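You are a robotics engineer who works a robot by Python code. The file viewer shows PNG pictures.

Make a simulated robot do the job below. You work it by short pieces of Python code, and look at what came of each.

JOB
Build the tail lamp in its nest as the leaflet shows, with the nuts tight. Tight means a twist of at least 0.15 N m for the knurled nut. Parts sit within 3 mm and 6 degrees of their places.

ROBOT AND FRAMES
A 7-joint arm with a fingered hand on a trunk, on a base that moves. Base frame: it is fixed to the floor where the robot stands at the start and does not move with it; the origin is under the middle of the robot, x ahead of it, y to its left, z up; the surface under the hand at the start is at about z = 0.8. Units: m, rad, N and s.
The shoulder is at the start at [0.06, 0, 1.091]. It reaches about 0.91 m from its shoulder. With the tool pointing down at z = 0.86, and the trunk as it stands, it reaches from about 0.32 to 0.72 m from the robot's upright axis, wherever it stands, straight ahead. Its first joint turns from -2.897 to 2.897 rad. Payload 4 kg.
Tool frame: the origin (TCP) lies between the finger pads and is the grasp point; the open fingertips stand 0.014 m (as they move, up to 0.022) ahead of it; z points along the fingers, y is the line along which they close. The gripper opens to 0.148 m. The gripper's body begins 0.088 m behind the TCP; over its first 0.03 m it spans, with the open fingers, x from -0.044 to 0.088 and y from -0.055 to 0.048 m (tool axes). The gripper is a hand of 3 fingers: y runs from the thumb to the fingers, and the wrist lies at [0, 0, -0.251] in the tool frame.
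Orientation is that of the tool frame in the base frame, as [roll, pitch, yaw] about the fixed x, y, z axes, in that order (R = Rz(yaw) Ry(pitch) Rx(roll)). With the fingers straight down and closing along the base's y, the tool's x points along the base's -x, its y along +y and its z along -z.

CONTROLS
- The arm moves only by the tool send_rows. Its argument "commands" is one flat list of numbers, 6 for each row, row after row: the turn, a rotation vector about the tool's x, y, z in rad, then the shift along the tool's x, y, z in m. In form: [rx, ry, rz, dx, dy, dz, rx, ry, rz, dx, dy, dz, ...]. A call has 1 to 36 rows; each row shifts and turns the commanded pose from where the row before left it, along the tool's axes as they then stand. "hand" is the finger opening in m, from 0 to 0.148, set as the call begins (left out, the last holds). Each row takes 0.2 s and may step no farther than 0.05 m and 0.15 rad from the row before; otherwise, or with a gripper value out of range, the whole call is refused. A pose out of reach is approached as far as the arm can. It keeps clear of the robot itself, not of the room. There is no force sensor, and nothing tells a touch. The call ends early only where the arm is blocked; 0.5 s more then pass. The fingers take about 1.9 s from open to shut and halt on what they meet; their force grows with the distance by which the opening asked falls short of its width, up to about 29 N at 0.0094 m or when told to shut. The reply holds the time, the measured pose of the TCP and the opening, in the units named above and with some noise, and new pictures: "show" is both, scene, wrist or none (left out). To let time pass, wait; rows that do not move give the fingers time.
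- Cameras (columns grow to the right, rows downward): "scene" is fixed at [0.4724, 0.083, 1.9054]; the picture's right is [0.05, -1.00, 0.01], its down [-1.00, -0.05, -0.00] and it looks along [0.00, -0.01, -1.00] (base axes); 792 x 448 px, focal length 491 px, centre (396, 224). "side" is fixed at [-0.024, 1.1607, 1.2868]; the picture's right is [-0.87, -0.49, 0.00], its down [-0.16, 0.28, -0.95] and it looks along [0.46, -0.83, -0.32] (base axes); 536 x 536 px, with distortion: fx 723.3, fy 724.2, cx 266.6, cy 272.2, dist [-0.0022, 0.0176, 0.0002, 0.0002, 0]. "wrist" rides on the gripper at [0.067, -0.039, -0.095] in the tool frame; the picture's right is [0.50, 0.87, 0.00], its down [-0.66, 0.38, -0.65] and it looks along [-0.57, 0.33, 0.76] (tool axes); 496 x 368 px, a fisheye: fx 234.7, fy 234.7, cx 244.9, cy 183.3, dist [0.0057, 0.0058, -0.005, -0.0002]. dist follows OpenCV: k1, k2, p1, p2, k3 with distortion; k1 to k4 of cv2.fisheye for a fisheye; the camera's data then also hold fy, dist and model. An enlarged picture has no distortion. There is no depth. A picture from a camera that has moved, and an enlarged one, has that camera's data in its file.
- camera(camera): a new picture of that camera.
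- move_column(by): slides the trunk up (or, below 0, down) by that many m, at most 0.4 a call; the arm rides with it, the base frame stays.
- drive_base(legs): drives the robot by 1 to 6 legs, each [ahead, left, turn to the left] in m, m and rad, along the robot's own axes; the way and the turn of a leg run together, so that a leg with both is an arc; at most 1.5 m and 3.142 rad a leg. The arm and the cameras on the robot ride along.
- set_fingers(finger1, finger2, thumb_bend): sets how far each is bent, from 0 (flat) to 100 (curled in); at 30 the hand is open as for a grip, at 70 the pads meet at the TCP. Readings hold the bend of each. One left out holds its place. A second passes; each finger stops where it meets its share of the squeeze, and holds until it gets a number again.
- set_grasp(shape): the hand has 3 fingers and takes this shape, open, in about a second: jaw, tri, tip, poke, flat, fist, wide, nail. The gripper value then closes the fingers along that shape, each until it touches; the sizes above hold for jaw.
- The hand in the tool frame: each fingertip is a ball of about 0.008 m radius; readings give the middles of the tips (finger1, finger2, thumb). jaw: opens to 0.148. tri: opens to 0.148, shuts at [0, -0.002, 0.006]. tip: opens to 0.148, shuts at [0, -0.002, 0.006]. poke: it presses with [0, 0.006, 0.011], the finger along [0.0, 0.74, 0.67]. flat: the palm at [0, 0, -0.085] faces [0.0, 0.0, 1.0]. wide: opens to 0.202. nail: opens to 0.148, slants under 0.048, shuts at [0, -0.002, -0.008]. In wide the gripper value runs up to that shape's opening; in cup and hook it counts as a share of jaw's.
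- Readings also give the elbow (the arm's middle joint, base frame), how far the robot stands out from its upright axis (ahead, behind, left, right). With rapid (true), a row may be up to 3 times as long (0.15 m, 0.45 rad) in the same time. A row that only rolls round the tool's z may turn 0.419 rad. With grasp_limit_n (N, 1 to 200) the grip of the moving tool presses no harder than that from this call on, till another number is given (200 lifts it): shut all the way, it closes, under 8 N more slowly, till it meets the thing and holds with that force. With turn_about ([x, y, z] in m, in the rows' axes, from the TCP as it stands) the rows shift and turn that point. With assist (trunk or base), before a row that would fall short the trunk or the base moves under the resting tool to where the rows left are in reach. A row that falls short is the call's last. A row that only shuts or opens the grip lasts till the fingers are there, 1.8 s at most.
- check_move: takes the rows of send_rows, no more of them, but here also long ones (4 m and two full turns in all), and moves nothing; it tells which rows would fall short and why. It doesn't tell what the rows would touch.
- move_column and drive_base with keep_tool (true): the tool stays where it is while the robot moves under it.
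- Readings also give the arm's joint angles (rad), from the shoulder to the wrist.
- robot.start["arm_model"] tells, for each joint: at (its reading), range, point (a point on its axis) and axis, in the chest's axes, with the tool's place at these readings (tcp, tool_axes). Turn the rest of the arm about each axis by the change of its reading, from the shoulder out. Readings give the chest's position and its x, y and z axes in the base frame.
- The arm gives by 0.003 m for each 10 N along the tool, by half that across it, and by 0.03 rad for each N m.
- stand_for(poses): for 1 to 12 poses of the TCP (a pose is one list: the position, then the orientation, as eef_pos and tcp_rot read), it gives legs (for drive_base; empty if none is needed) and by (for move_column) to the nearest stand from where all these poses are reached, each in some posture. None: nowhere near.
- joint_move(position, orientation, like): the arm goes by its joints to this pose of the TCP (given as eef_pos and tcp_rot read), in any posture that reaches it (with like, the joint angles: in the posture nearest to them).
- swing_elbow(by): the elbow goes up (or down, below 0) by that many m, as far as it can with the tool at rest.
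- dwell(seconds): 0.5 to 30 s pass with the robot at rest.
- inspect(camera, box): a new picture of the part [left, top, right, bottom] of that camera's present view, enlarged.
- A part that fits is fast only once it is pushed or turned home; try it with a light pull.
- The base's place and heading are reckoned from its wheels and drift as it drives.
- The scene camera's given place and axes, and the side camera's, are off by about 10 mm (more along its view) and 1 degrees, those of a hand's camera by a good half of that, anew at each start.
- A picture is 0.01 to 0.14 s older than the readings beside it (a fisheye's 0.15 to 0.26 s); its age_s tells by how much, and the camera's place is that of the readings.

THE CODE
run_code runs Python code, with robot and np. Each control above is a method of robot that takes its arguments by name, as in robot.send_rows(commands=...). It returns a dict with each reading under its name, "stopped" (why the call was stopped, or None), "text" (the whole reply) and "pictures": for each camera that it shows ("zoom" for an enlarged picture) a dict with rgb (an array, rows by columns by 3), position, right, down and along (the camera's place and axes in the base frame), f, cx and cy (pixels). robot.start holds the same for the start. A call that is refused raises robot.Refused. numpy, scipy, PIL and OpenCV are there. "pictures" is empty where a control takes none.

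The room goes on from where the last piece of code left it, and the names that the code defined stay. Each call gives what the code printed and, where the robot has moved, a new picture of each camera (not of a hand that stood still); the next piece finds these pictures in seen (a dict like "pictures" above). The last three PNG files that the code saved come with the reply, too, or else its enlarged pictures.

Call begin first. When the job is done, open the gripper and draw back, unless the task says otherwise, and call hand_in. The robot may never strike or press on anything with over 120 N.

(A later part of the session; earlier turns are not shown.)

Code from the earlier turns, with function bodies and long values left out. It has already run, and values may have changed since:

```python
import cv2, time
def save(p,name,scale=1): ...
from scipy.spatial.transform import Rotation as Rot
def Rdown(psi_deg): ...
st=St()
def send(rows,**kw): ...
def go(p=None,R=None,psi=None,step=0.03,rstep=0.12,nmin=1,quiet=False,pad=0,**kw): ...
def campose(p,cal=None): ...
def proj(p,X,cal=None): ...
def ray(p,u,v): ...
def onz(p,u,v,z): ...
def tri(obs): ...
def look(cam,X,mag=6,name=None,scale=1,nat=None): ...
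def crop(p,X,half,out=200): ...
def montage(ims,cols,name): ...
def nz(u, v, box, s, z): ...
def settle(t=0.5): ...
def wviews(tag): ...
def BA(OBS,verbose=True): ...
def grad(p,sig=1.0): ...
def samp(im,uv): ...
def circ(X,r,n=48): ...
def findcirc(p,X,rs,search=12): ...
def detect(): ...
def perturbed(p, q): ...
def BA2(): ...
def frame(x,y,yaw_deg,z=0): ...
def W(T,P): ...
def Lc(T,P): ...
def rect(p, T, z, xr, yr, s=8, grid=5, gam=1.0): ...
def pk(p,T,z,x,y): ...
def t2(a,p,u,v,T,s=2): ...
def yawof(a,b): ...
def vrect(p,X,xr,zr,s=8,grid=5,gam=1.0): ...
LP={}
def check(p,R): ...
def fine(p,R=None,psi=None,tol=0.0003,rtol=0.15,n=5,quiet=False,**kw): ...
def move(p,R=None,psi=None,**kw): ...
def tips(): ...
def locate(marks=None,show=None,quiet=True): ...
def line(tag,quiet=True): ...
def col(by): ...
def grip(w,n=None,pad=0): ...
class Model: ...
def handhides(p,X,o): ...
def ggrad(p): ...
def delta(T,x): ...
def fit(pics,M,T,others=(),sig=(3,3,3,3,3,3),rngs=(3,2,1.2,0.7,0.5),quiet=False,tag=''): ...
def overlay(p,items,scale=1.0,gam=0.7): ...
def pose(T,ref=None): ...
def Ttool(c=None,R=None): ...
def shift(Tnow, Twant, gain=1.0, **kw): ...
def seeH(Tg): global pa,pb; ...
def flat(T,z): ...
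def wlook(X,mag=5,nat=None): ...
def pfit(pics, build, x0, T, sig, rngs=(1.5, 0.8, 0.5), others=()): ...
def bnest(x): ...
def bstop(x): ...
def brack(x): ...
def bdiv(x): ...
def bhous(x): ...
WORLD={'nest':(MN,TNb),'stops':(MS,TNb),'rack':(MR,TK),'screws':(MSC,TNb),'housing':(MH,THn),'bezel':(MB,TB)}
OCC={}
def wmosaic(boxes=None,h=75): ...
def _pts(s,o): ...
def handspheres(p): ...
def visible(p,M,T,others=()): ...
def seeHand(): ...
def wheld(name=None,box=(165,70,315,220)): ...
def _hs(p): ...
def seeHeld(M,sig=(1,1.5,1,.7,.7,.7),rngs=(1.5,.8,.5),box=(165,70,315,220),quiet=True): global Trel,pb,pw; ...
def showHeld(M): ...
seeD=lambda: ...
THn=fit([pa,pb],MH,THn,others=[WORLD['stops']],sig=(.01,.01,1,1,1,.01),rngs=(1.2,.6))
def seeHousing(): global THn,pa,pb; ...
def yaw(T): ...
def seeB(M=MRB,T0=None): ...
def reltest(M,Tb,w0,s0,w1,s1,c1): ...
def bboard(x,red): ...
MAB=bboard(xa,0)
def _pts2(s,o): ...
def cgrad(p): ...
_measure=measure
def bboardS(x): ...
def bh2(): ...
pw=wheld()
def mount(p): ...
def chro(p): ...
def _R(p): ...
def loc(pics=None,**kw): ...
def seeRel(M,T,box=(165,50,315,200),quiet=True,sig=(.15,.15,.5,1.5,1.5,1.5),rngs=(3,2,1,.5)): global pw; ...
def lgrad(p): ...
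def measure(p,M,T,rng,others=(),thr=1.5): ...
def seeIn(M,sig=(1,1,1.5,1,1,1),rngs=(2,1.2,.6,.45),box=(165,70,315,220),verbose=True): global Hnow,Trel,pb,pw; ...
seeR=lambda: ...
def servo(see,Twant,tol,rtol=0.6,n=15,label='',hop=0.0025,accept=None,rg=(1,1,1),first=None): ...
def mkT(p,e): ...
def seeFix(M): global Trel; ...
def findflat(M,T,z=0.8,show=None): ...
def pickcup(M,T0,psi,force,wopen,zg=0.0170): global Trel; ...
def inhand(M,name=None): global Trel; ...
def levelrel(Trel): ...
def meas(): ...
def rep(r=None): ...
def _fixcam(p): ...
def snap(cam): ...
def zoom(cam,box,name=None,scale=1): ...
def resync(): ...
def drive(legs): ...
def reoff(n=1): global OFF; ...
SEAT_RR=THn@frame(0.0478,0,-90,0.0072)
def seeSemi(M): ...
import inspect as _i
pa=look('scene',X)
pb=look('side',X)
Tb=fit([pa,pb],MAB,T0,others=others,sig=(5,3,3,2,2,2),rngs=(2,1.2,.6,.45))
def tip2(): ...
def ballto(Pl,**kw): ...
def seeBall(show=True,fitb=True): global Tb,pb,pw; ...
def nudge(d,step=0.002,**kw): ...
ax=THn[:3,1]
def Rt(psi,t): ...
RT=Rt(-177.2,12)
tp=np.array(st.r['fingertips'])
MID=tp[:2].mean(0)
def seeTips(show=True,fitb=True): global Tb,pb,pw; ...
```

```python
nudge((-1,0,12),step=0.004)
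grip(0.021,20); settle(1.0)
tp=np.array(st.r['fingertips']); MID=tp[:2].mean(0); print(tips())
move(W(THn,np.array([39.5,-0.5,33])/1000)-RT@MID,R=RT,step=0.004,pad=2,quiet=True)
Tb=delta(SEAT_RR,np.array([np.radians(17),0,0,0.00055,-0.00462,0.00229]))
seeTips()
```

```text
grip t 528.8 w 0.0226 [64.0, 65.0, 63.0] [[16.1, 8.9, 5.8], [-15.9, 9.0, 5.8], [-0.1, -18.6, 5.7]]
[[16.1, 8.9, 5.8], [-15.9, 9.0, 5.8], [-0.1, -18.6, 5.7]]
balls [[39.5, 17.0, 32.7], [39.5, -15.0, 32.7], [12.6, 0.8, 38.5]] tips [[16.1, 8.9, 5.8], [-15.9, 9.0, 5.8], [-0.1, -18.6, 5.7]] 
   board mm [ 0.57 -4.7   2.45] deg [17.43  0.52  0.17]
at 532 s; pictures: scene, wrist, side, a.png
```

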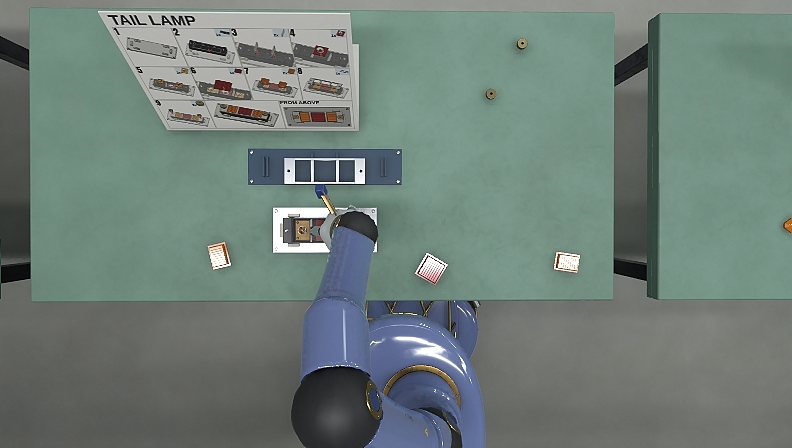

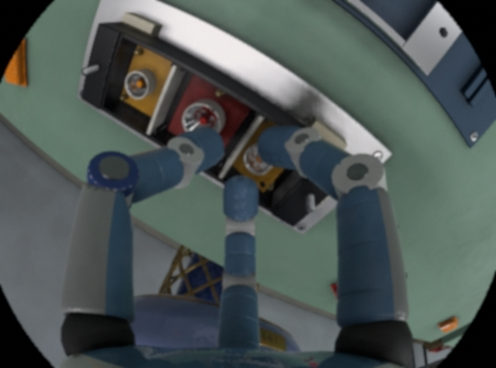

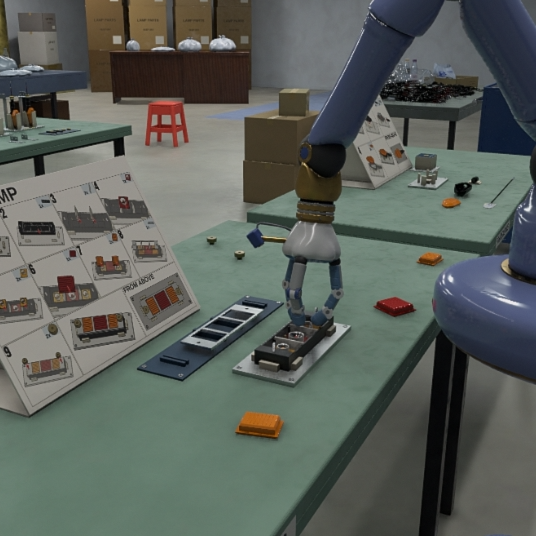

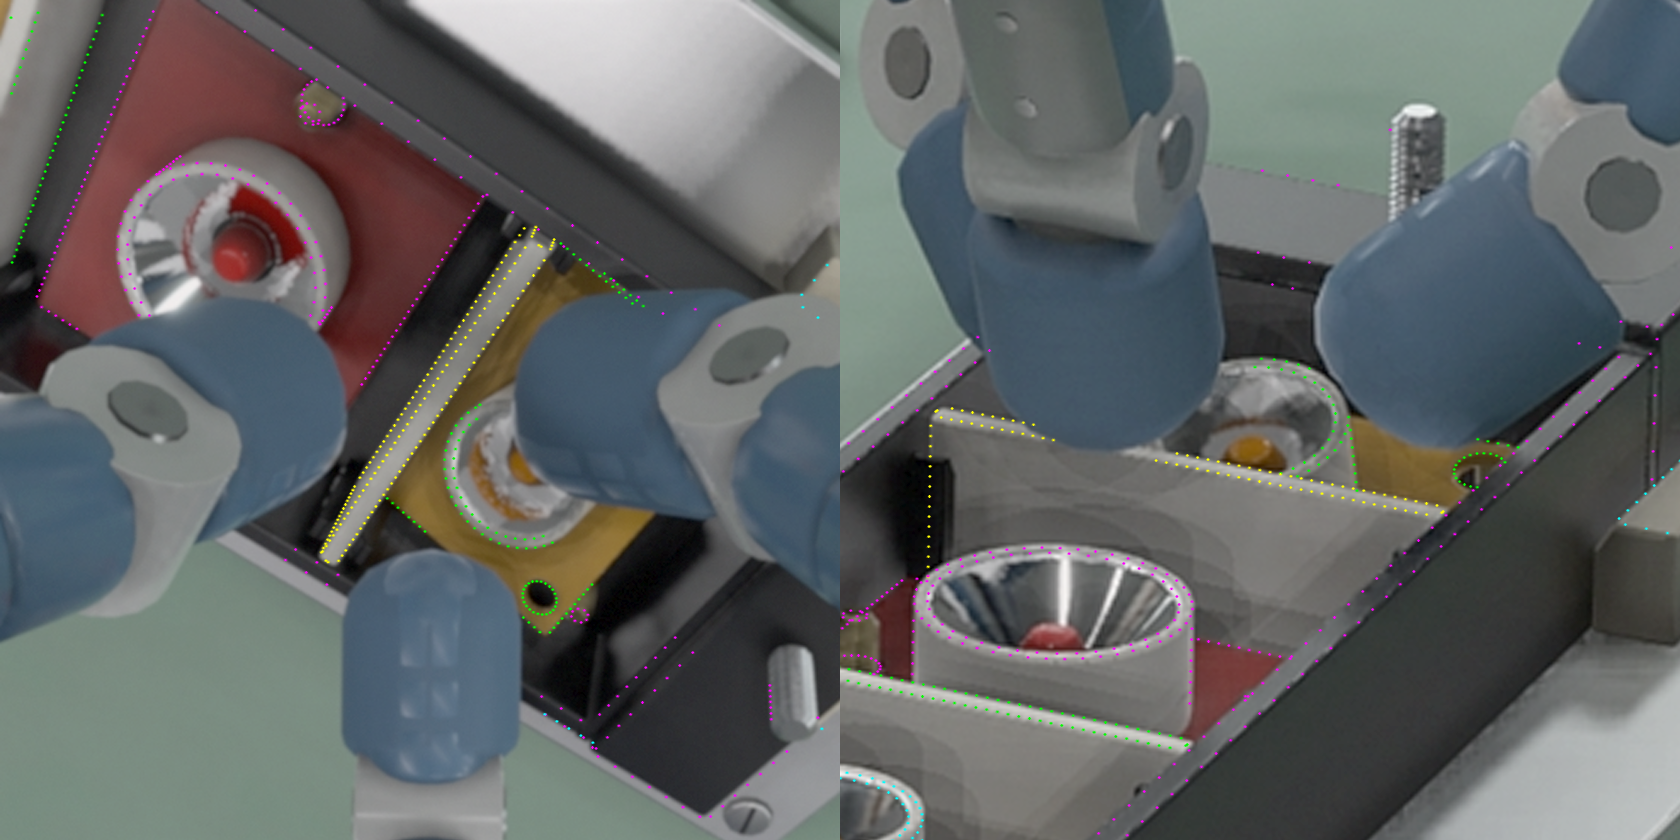

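```python
nudge((-0.3,-1.0,-3.0)); seeTips(False)
nudge((0,0,-3.5),step=0.001); seeTips()
```

```text
balls [[38.4, 15.5, 30.4], [38.5, -16.5, 30.4], [11.5, -0.7, 36.3]] tips [[16.1, 8.9, 5.8], [-15.9, 9.0, 5.8], [-0.1, -18.6, 5.7]] 
   board mm [ 0.54 -4.68  2.52] deg [17.4   0.54  0.08]
balls [[39.7, 15.5, 26.5], [39.8, -16.5, 26.5], [12.8, -0.7, 32.3]] tips [[16.1, 8.9, 5.8], [-15.9, 9.0, 5.8], [-0.1, -18.6, 5.7]] 
   board mm [ 0.58 -4.65  2.52] deg [17.76  0.17  0.03]
at 535 s; pictures: scene, wrist, side, a.png
```

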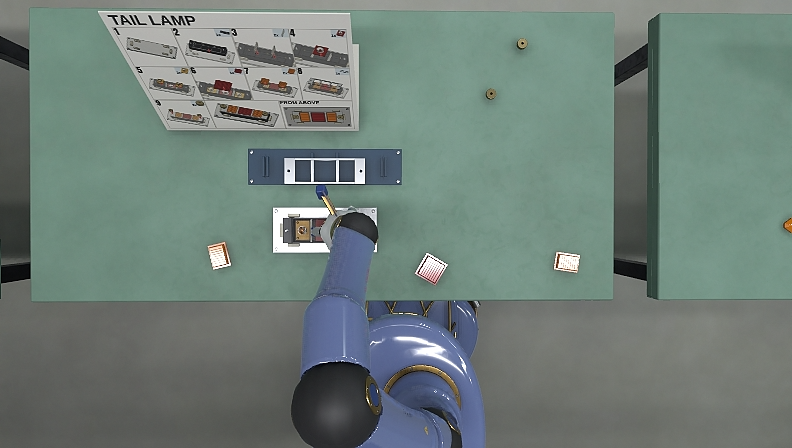

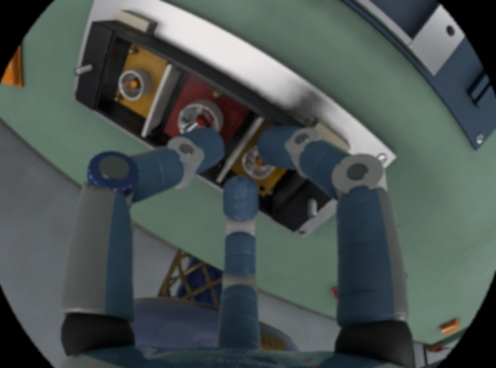

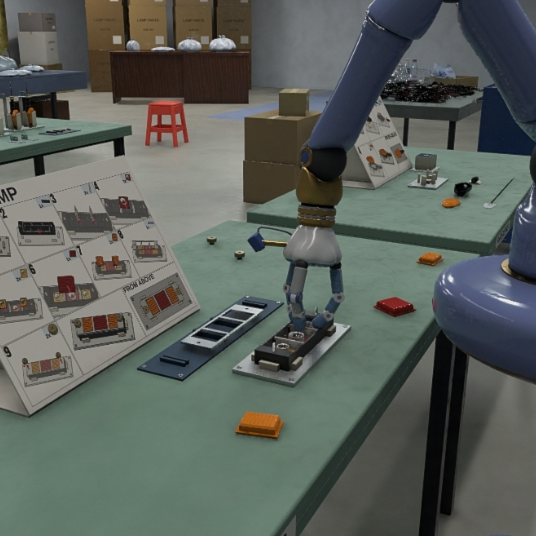

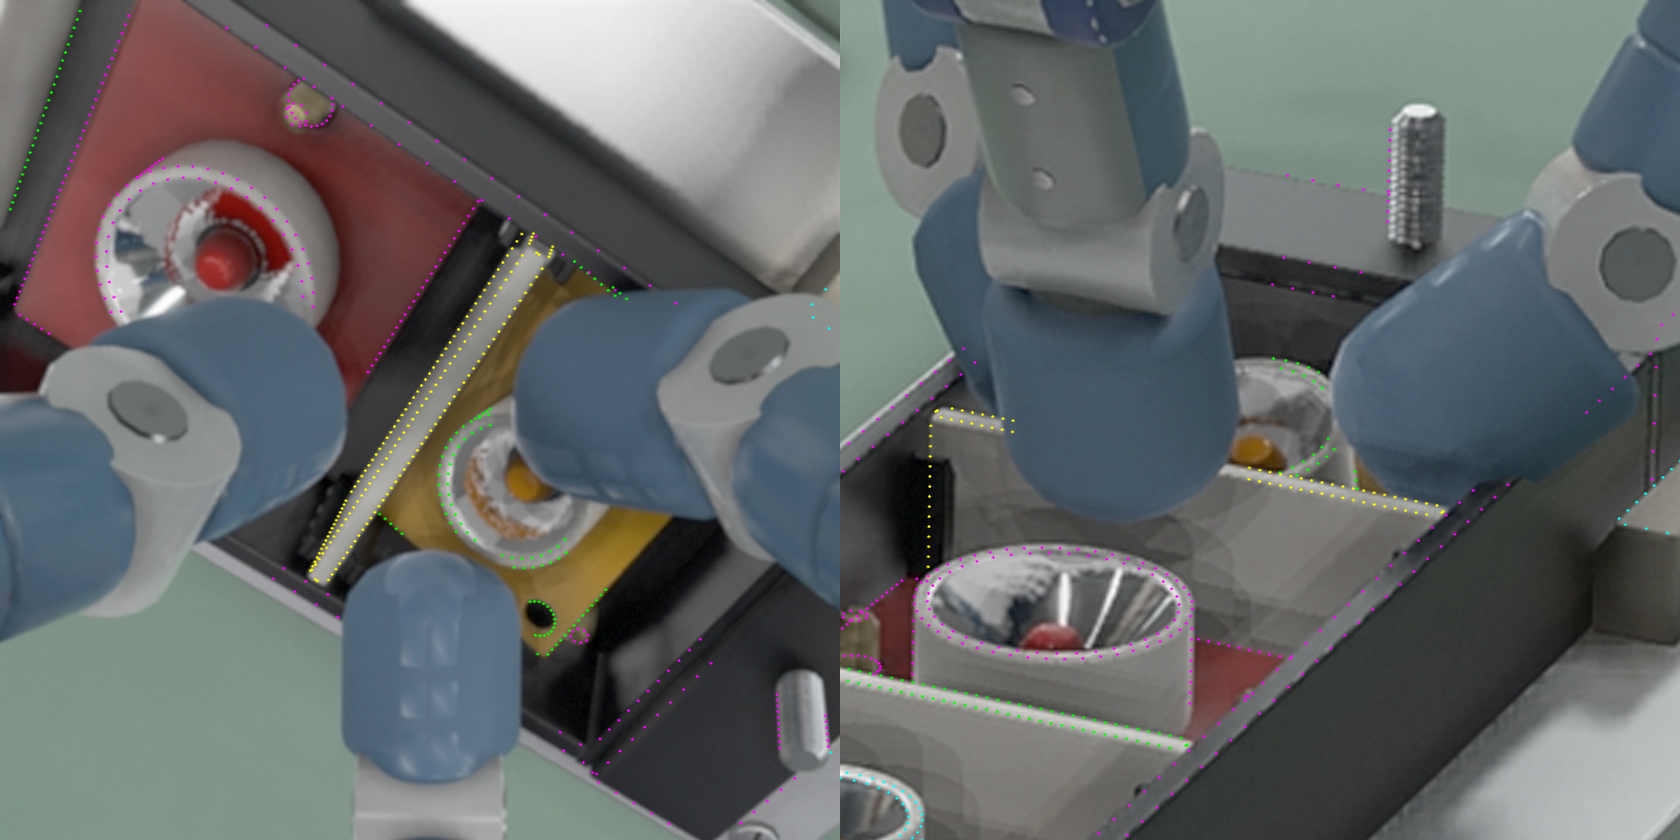

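```python
nudge((-1.2,0.3,-1.7),step=0.0007); seeTips()
```

```text
balls [[38.4, 15.8, 25.0], [38.5, -16.2, 25.1], [11.5, -0.4, 30.9]] tips [[16.1, 8.9, 5.8], [-15.9, 9.0, 5.8], [-0.1, -18.6, 5.7]] 
   board mm [ 0.65 -4.63  2.5 ] deg [17.7   0.27  0.17]
at 537 s; pictures: scene, wrist, side, a.png
```

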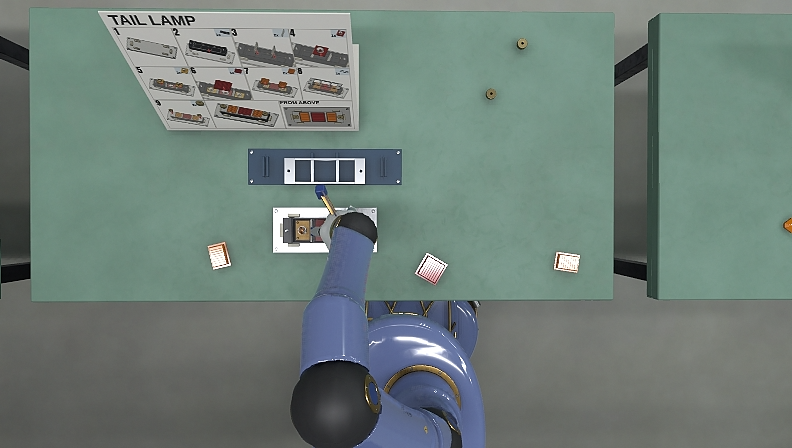

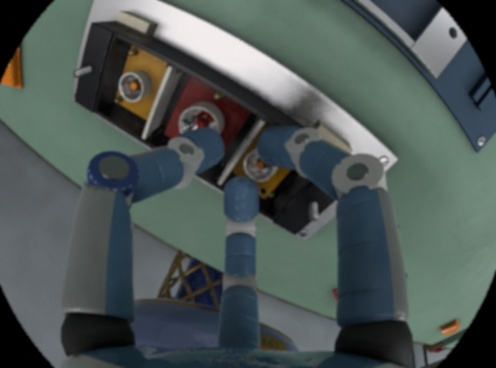

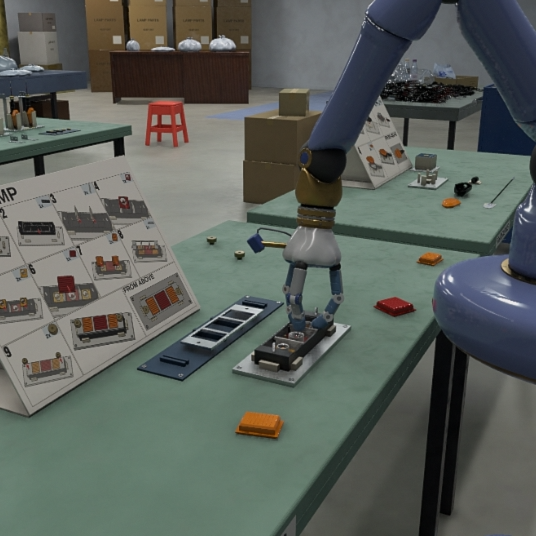

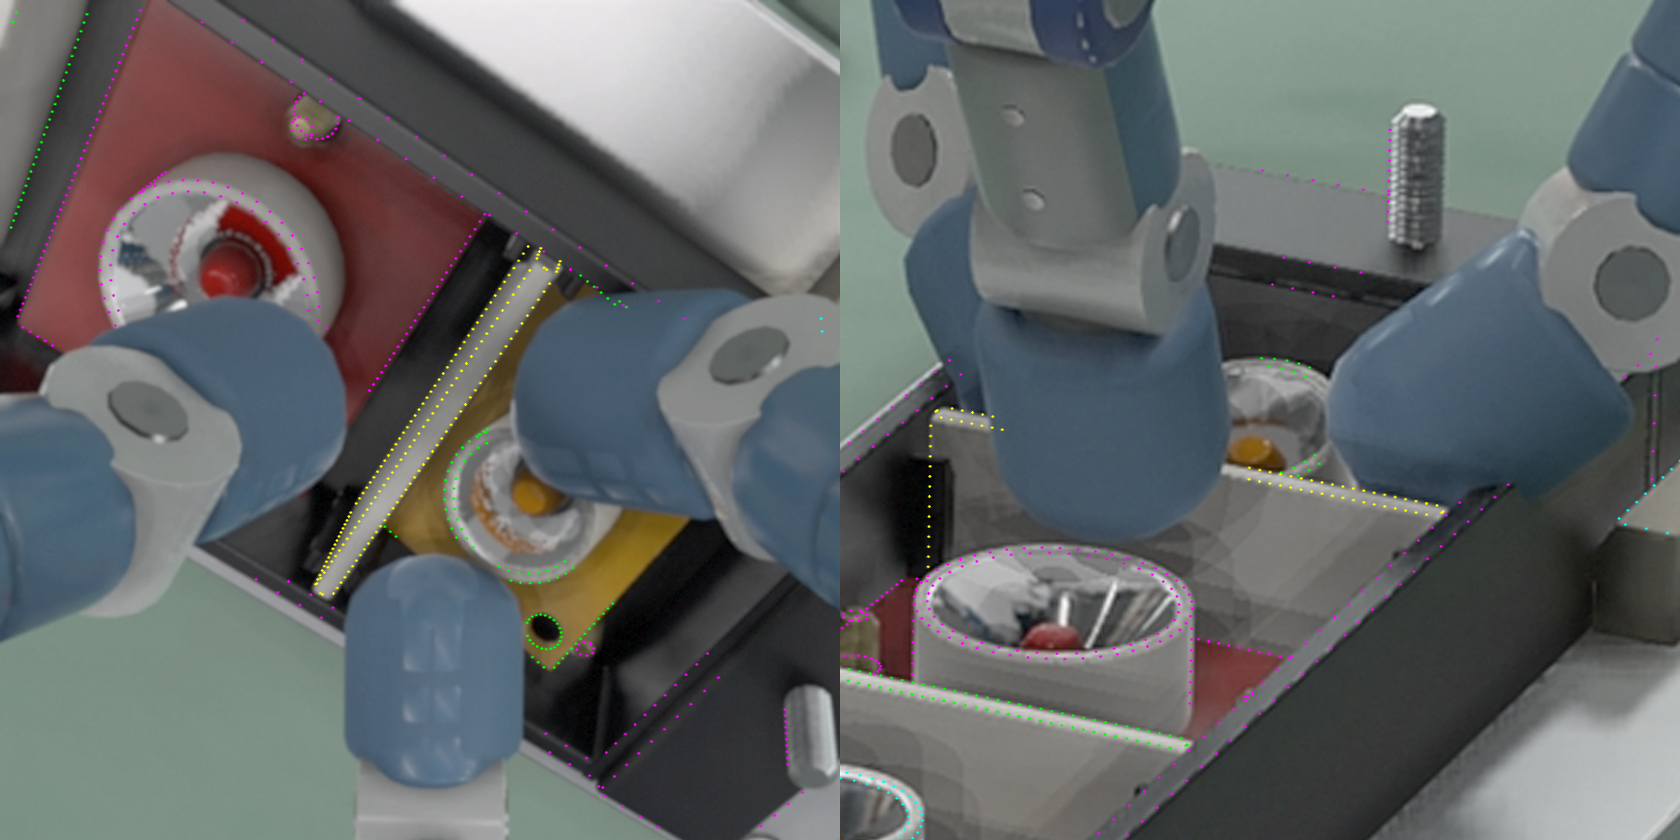

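```python
nudge((0,-0.2,-0.7),step=0.0007)
grip(0.014,8); seeTips(False)
nudge((3.2,0,1.0),step=0.0007); seeTips()
```

```text
grip t 539.7 w 0.0146 [68.0, 68.0, 66.0] [[10.6, 5.9, 6.0], [-10.6, 5.5, 5.1], [-0.5, -14.2, 4.9]]
balls [[36.8, 13.0, 23.7], [37.0, -13.9, 23.6], [15.3, -0.1, 28.3]] tips [[13.3, 7.0, 5.9], [-13.6, 7.2, 6.0], [0.2, -15.0, 5.9]] 
   board mm [ 1.   -4.66  2.45] deg [19.44 -0.57 -1.7 ]
balls [[39.1, 12.8, 25.0], [39.1, -13.1, 25.3], [17.5, -0.3, 29.6]] tips [[13.3, 7.0, 5.9], [-12.6, 7.0, 5.6], [0.2, -15.0, 5.9]] 
   board mm [ 1.52 -5.69  2.08] deg [20.25 -1.04 -3.1 ]
at 542 s; pictures: scene, wrist, side, a.png
```

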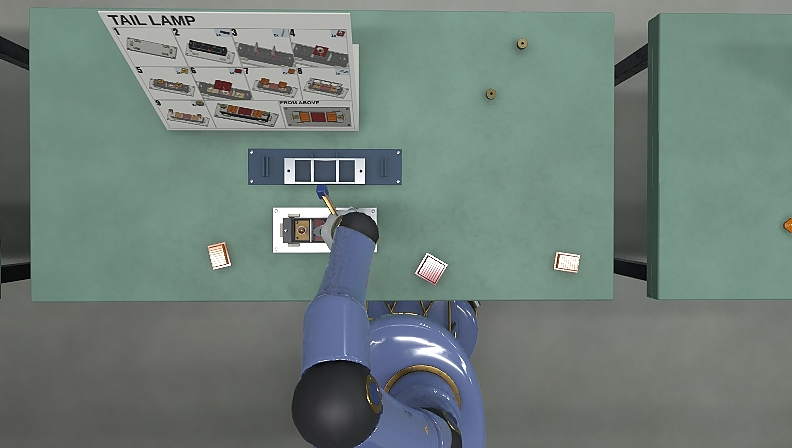

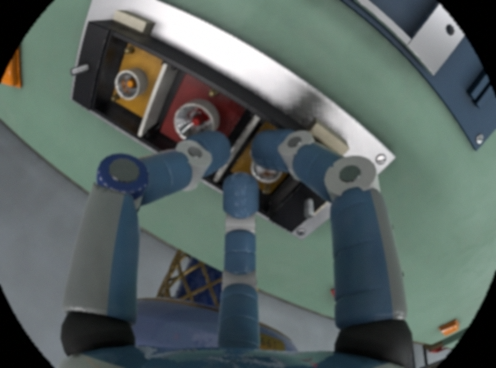

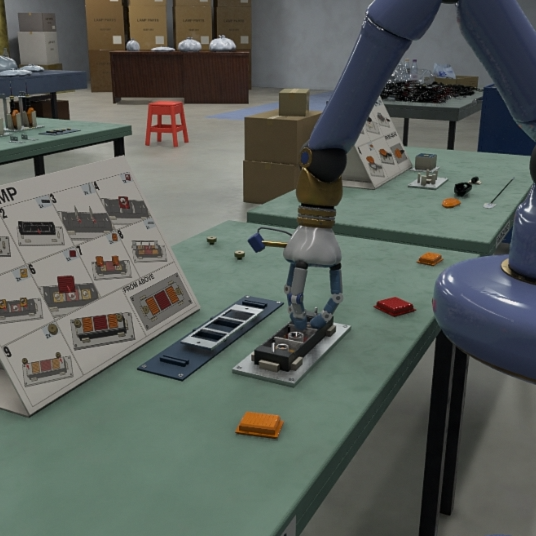

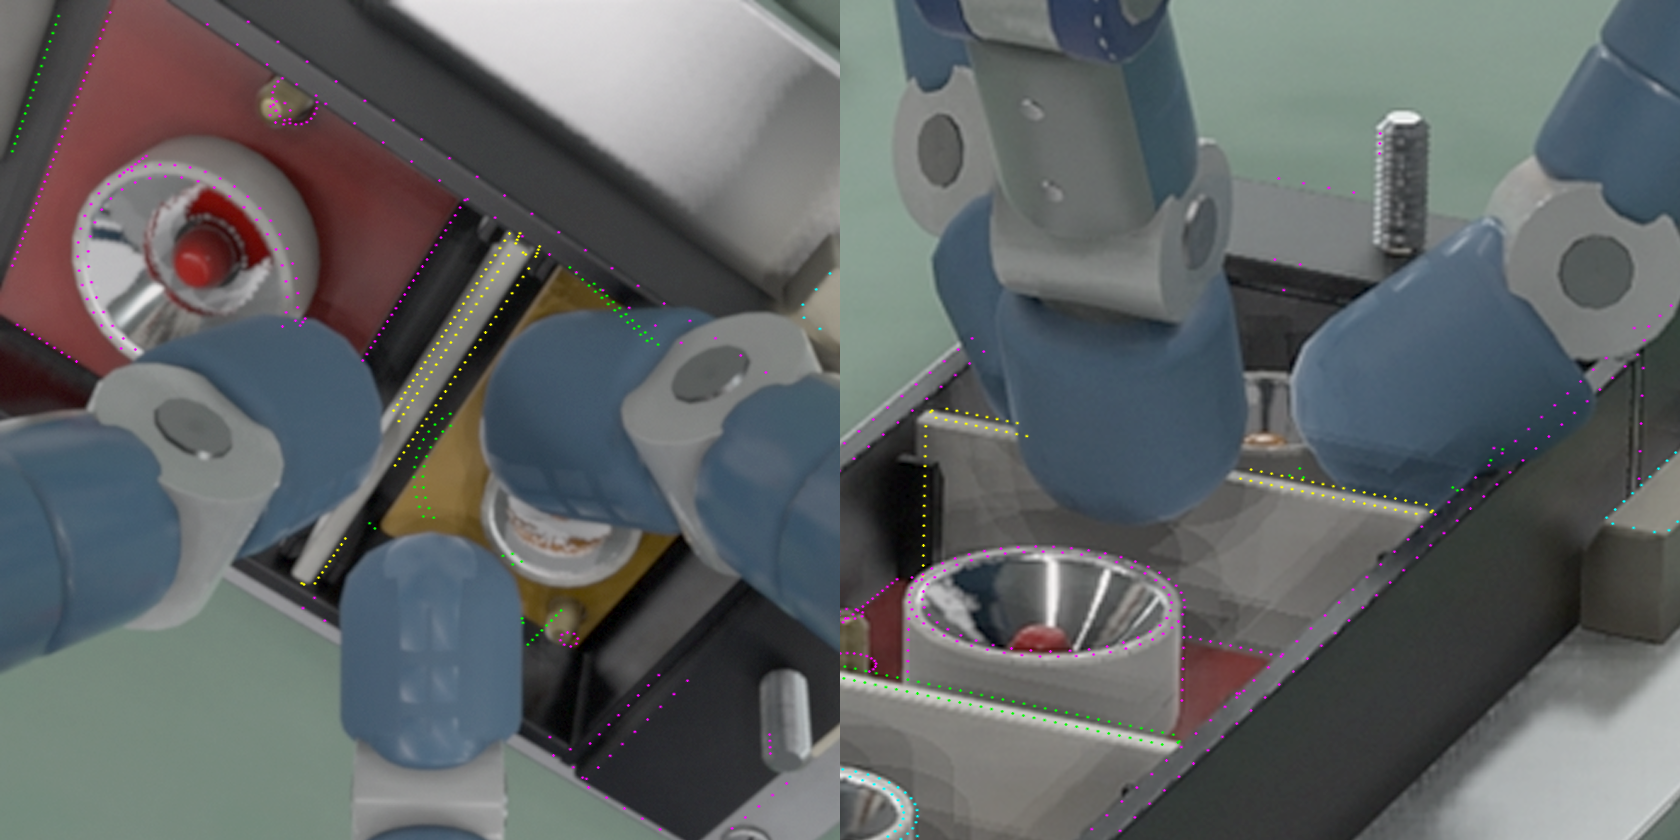

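```python
nudge((0,0,25),step=0.004)
go(st.p+[0,0,0.03],quiet=True)
move(np.array([0.55,-0.08,0.93]),psi=-100,hand=0.06); settle()
seeHousing()
im=rect(pa,THn,0.0086,(-100,100),(-40,40),7,gam=0.7,grid=0)
save(im,'a.png')
others=[WORLD['housing'],WORLD['stops']]+list(OCC.values())
SEAT_RR=THn@frame(0.0478,0,np.radians(-90),0.0072) if False else SEAT_RR
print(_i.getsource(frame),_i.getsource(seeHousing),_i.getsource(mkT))
Tb=fit([pa,pb],MAB,SEAT_RR,others=others,sig=(3,3,2,1.5,1.5,1.5),rngs=(2,1.2,.6,.45)); print(pose(np.linalg.inv(THn)@Tb))
save(overlay(pb,[(MAB,Tb)]+others,2),'b.png')
```

```text
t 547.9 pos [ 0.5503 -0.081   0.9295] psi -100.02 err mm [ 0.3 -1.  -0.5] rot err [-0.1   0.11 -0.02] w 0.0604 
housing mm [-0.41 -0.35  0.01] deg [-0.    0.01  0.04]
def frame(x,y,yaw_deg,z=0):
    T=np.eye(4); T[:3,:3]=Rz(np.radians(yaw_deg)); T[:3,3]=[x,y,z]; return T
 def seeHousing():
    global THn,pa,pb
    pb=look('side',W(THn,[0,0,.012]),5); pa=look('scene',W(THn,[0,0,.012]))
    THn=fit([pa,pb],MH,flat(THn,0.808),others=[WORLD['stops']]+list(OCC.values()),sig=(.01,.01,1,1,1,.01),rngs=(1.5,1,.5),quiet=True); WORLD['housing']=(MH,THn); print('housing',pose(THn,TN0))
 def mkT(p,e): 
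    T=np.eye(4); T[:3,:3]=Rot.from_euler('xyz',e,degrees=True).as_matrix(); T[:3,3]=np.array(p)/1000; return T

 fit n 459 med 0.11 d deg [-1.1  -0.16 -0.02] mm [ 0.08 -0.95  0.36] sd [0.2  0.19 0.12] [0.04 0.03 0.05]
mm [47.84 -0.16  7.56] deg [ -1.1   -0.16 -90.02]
at 548 s; pictures: scene, wrist, side, a.png, b.png
```

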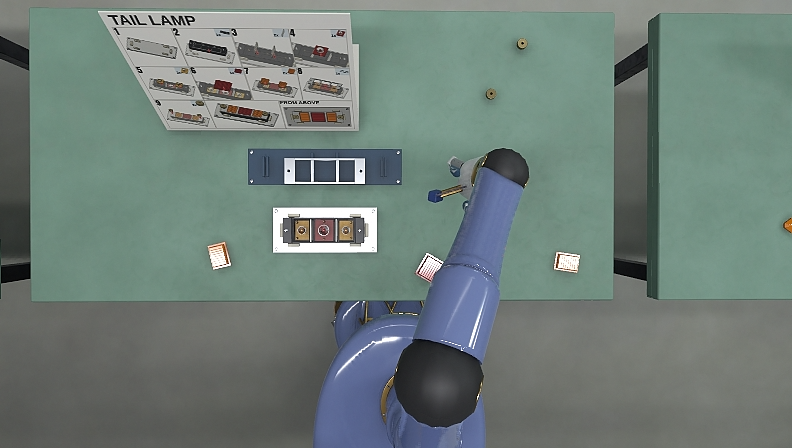

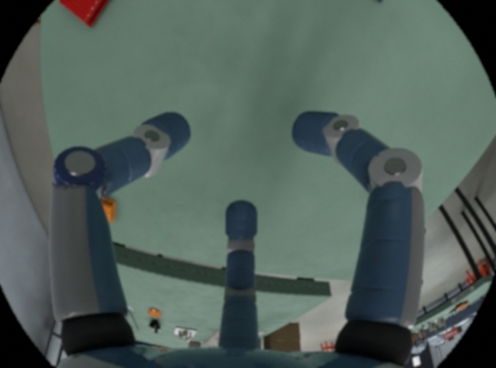

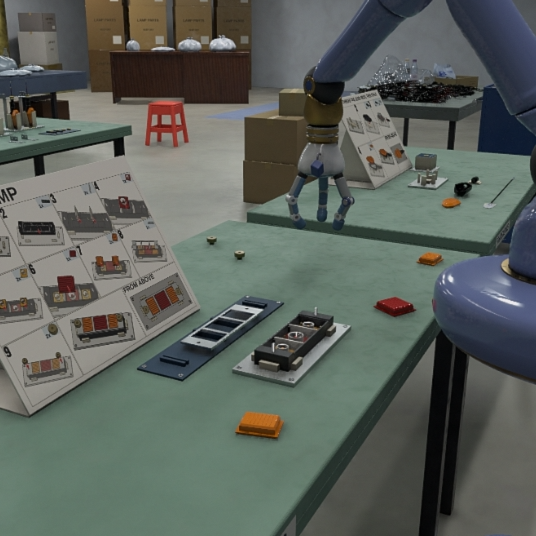

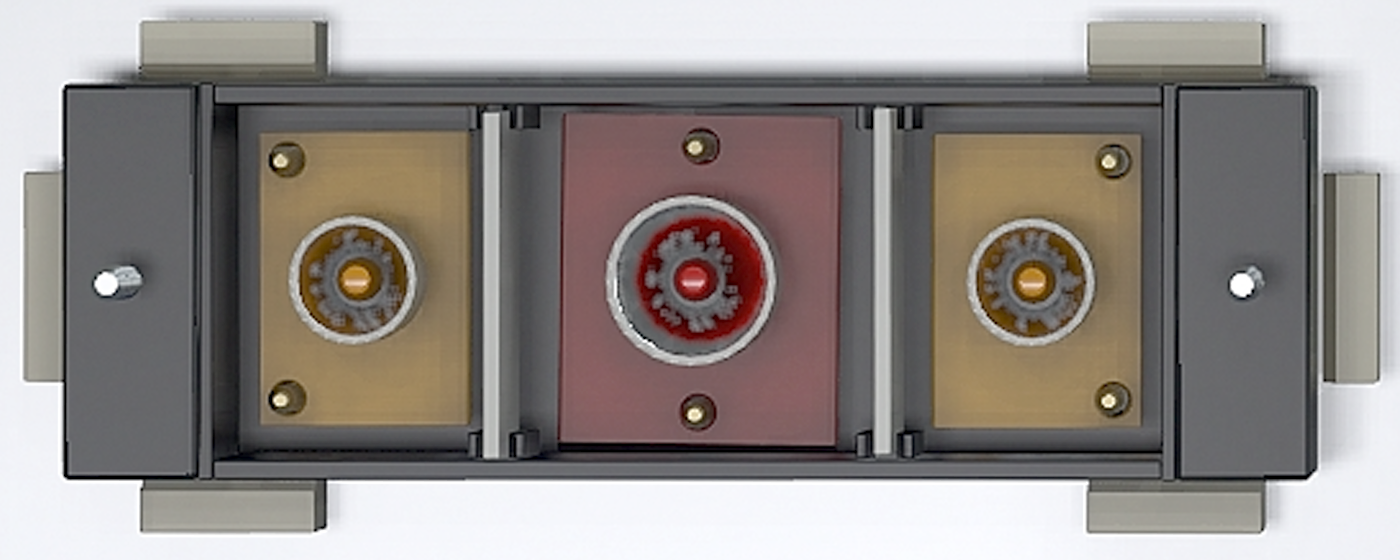

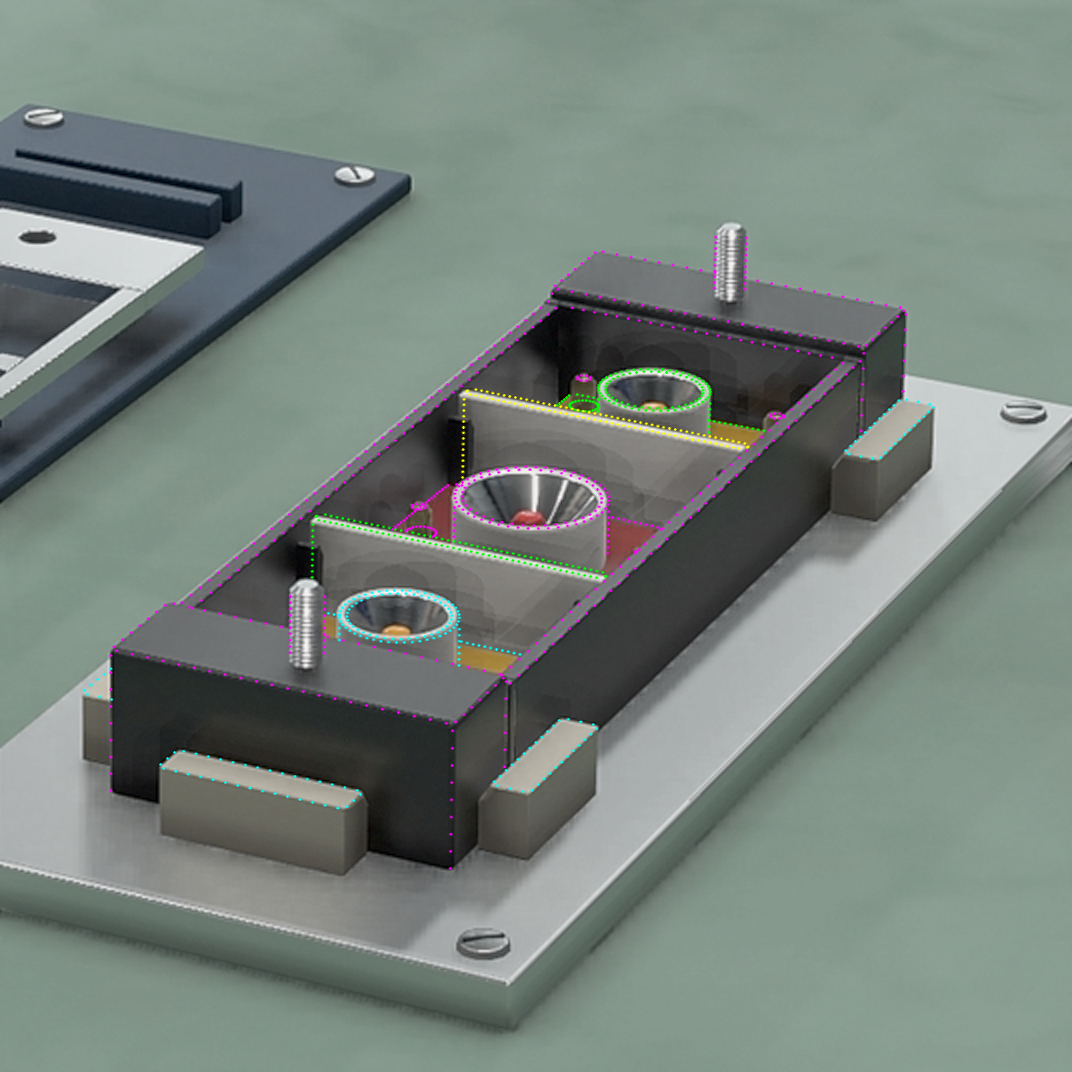

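```python
Dsh=np.eye(4); Dsh[:3,3]=THn[:3,:3]@np.array([-0.001,0.0001,0])
for k in list(OCC): OCC[k]=(OCC[k][0],Dsh@OCC[k][1])
OCC['amberR']=(MAB,THn@frame(0.0478,0,-90,0.0072))
z1=zoom('side',[0,235,200,415]); save(z1,'a.png',2.6)
z2=zoom('scene',[120,60,360,135]); save(z2,'b.png',2.2)
print({k:pose(v) for k,v in LP.items()}); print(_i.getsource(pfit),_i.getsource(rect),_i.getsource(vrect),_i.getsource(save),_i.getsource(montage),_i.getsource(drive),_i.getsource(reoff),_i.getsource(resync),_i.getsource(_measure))
```

```text
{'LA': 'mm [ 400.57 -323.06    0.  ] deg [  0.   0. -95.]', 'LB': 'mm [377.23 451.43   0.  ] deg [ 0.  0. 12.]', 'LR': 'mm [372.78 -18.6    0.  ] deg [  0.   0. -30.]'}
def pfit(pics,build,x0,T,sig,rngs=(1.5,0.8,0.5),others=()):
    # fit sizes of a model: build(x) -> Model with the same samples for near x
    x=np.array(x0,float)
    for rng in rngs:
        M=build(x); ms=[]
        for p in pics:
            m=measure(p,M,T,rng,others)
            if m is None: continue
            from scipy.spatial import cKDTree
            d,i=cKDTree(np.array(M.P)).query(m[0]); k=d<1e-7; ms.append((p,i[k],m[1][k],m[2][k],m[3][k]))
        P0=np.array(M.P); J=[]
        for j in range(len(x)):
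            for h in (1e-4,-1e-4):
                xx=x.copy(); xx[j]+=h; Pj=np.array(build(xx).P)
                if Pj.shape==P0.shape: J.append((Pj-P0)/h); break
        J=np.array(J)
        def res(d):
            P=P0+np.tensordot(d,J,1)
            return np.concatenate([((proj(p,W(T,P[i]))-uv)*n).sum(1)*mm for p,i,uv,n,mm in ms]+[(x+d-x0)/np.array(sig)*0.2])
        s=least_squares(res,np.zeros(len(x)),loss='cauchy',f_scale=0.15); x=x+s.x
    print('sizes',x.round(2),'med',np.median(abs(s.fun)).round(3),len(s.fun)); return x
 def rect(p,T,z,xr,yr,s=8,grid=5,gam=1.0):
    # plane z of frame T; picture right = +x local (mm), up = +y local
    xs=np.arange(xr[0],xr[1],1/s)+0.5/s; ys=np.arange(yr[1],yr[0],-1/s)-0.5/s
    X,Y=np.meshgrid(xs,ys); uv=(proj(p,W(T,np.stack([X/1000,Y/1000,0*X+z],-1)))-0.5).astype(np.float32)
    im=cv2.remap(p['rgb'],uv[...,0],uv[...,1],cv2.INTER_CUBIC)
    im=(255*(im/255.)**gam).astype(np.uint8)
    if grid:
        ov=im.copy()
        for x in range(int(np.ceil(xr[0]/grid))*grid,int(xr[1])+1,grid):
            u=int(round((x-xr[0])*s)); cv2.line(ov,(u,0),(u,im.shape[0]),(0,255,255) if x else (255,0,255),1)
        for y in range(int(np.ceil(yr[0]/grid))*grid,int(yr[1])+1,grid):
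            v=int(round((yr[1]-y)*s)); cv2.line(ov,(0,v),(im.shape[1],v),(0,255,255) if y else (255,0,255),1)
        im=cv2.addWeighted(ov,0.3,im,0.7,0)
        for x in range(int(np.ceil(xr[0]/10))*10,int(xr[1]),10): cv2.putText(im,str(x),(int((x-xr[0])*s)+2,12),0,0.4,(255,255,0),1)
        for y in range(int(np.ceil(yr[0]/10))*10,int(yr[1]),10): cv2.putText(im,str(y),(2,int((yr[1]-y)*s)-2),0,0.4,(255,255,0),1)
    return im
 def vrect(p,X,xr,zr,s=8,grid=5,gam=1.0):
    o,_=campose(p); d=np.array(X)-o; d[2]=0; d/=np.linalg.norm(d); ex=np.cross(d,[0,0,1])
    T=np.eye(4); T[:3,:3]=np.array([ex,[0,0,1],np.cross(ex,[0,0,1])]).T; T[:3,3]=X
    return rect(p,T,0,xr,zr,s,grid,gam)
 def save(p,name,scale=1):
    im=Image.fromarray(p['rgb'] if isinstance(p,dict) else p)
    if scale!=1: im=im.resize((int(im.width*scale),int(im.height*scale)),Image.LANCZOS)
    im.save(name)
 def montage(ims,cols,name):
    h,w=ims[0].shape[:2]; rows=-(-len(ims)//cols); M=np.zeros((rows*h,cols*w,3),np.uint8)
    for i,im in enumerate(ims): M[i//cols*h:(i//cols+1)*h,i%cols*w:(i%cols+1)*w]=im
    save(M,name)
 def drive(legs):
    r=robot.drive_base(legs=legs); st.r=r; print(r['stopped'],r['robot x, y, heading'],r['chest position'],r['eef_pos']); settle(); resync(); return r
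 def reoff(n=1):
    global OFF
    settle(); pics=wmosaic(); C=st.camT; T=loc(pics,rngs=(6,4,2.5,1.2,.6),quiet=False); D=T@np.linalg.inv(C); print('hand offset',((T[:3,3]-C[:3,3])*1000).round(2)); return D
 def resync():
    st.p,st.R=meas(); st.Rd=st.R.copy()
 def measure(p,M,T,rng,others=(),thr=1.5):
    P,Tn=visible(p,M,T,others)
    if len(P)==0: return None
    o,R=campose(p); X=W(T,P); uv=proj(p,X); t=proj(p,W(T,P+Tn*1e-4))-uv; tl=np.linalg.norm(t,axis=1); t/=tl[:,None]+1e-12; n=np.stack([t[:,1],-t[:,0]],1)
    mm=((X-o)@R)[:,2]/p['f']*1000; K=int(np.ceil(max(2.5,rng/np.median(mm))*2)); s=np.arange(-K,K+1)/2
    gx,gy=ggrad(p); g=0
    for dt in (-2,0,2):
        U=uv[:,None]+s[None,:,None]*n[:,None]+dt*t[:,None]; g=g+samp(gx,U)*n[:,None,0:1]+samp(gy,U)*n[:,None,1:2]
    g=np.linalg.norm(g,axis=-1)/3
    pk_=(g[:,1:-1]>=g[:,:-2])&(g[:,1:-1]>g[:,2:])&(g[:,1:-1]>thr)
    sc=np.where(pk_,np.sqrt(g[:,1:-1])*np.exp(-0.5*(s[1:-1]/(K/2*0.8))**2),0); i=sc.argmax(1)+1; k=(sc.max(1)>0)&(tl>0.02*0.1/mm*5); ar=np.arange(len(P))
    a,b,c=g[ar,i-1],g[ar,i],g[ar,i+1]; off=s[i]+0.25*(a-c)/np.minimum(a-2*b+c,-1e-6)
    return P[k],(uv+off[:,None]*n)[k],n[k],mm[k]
at 548 s; pictures: a.png, b.png
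```

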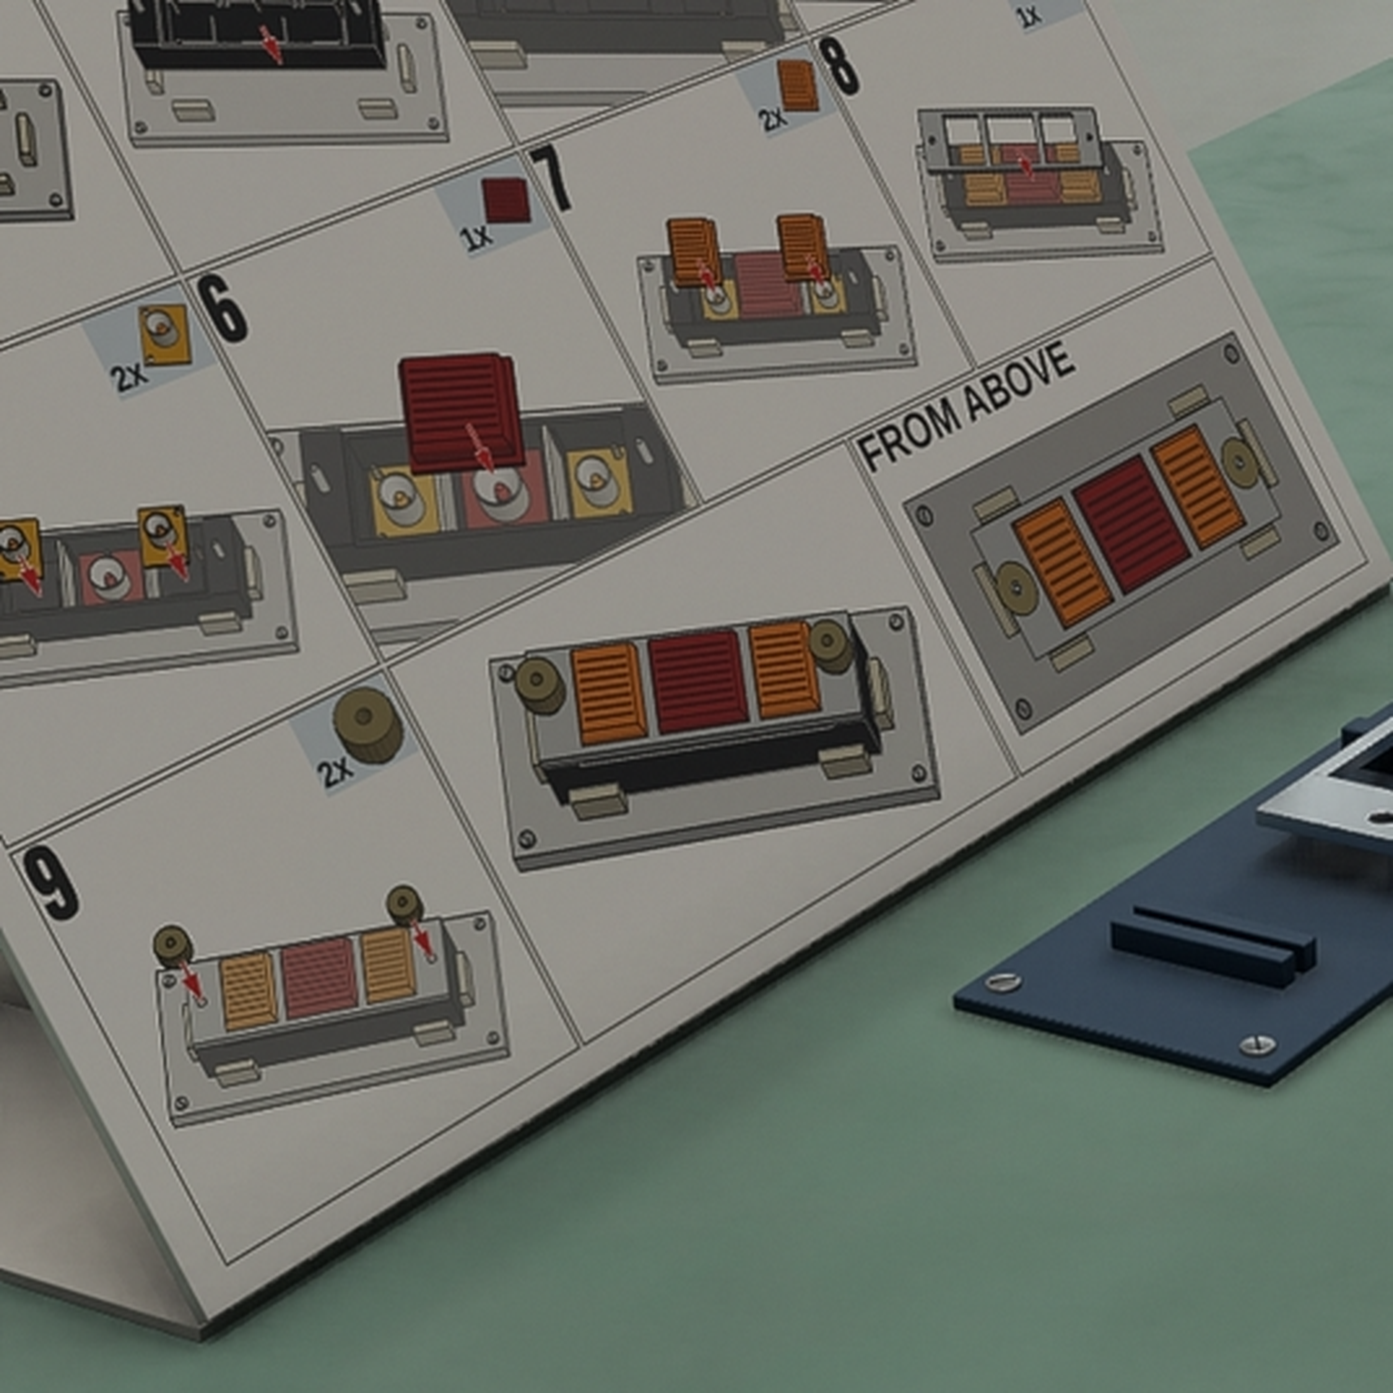

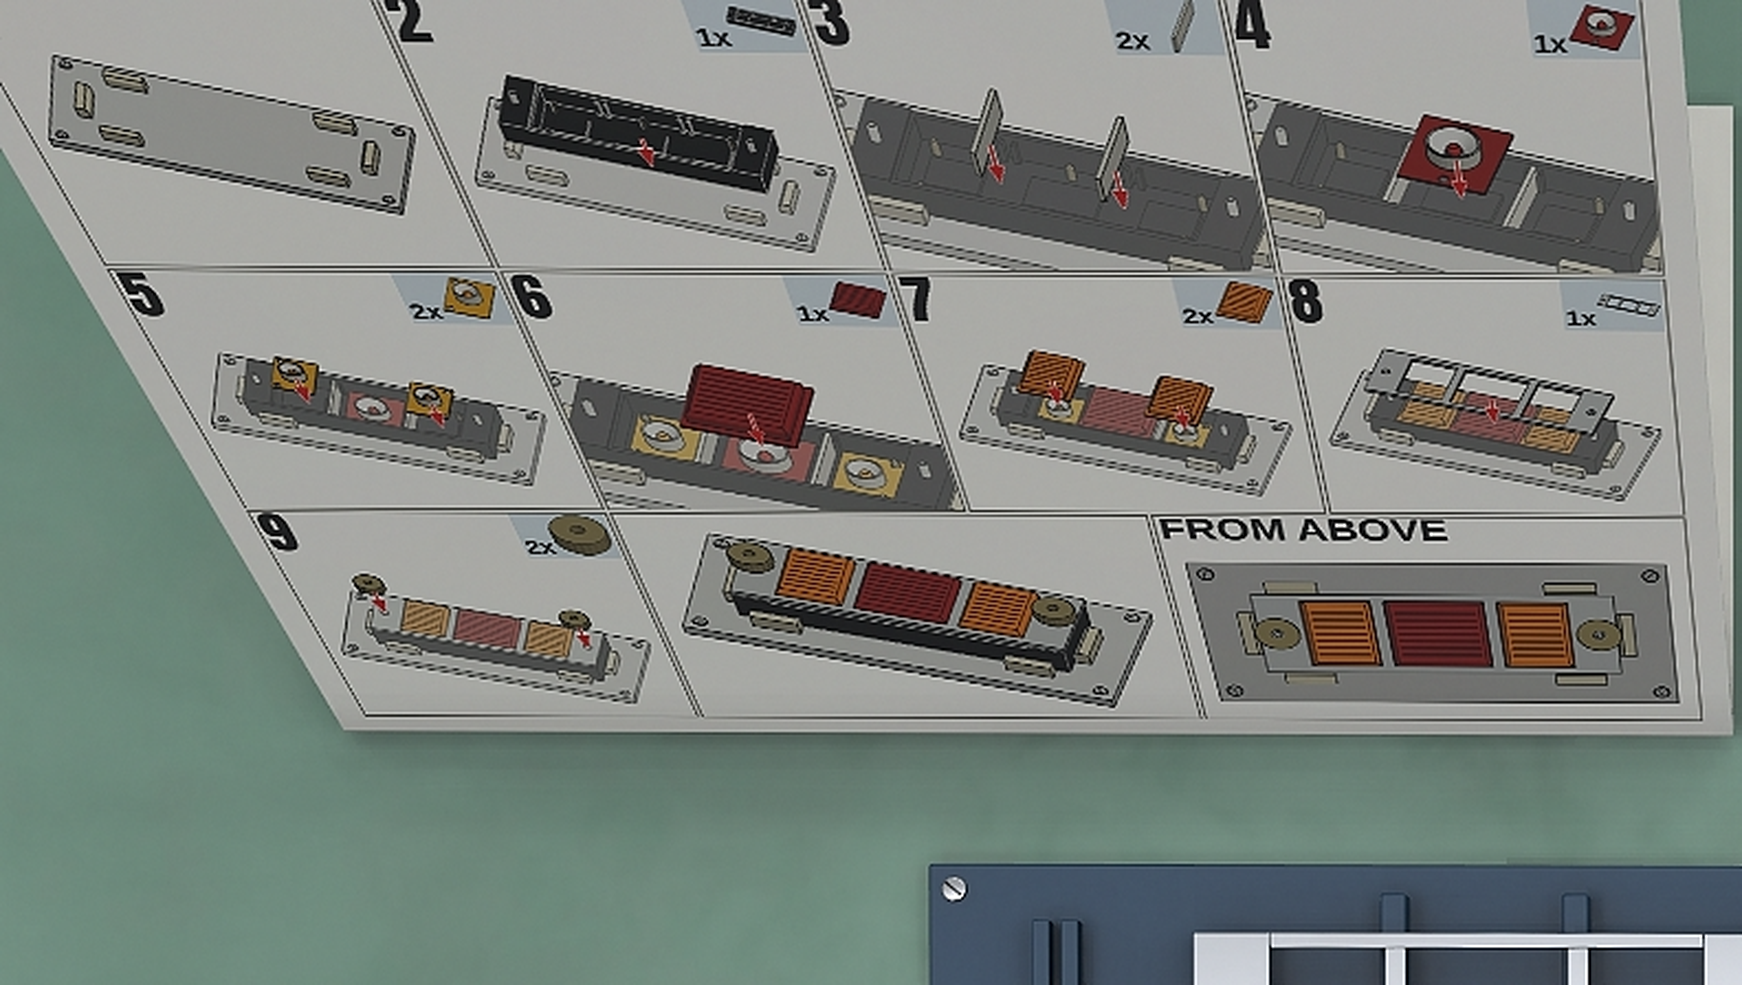

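```python
move(np.array([0.50,0.22,0.93]),psi=-30,quiet=True)
drive([[-0.05,0,0]])
D=reoff(); print(pose(D))
PS={}
for k,c in dict(LR=(0.372,-0.02,0.808),LA=(0.40,-0.325,0.808),LB=(0.375,0.455,0.808)).items():
    PS[k]=(look('scene',c),look('side',c))
montage([cv2.resize(PS[k][0]['rgb'][104:344,276:516],(600,600),interpolation=cv2.INTER_CUBIC) for k in PS]+[cv2.resize(PS[k][1]['rgb'][68:468,68:468],(600,600),interpolation=cv2.INTER_CUBIC) for k in PS],3,'a.png')
```

```text
None [-0.0003, 0.0057, -0.002] [-0.0012, 0.0011, 1.0912] [0.4488, 0.2189, 0.9311]
loc n 1679 med 0.15 [-0.    0.11 -0.06] [-0.44  0.15  1.42]
hand offset [-0.44  0.15  1.42]
mm [-2.37  0.6   2.25] deg [-0.    0.11 -0.06]
at 553 s; pictures: scene, wrist, side, a.png
```

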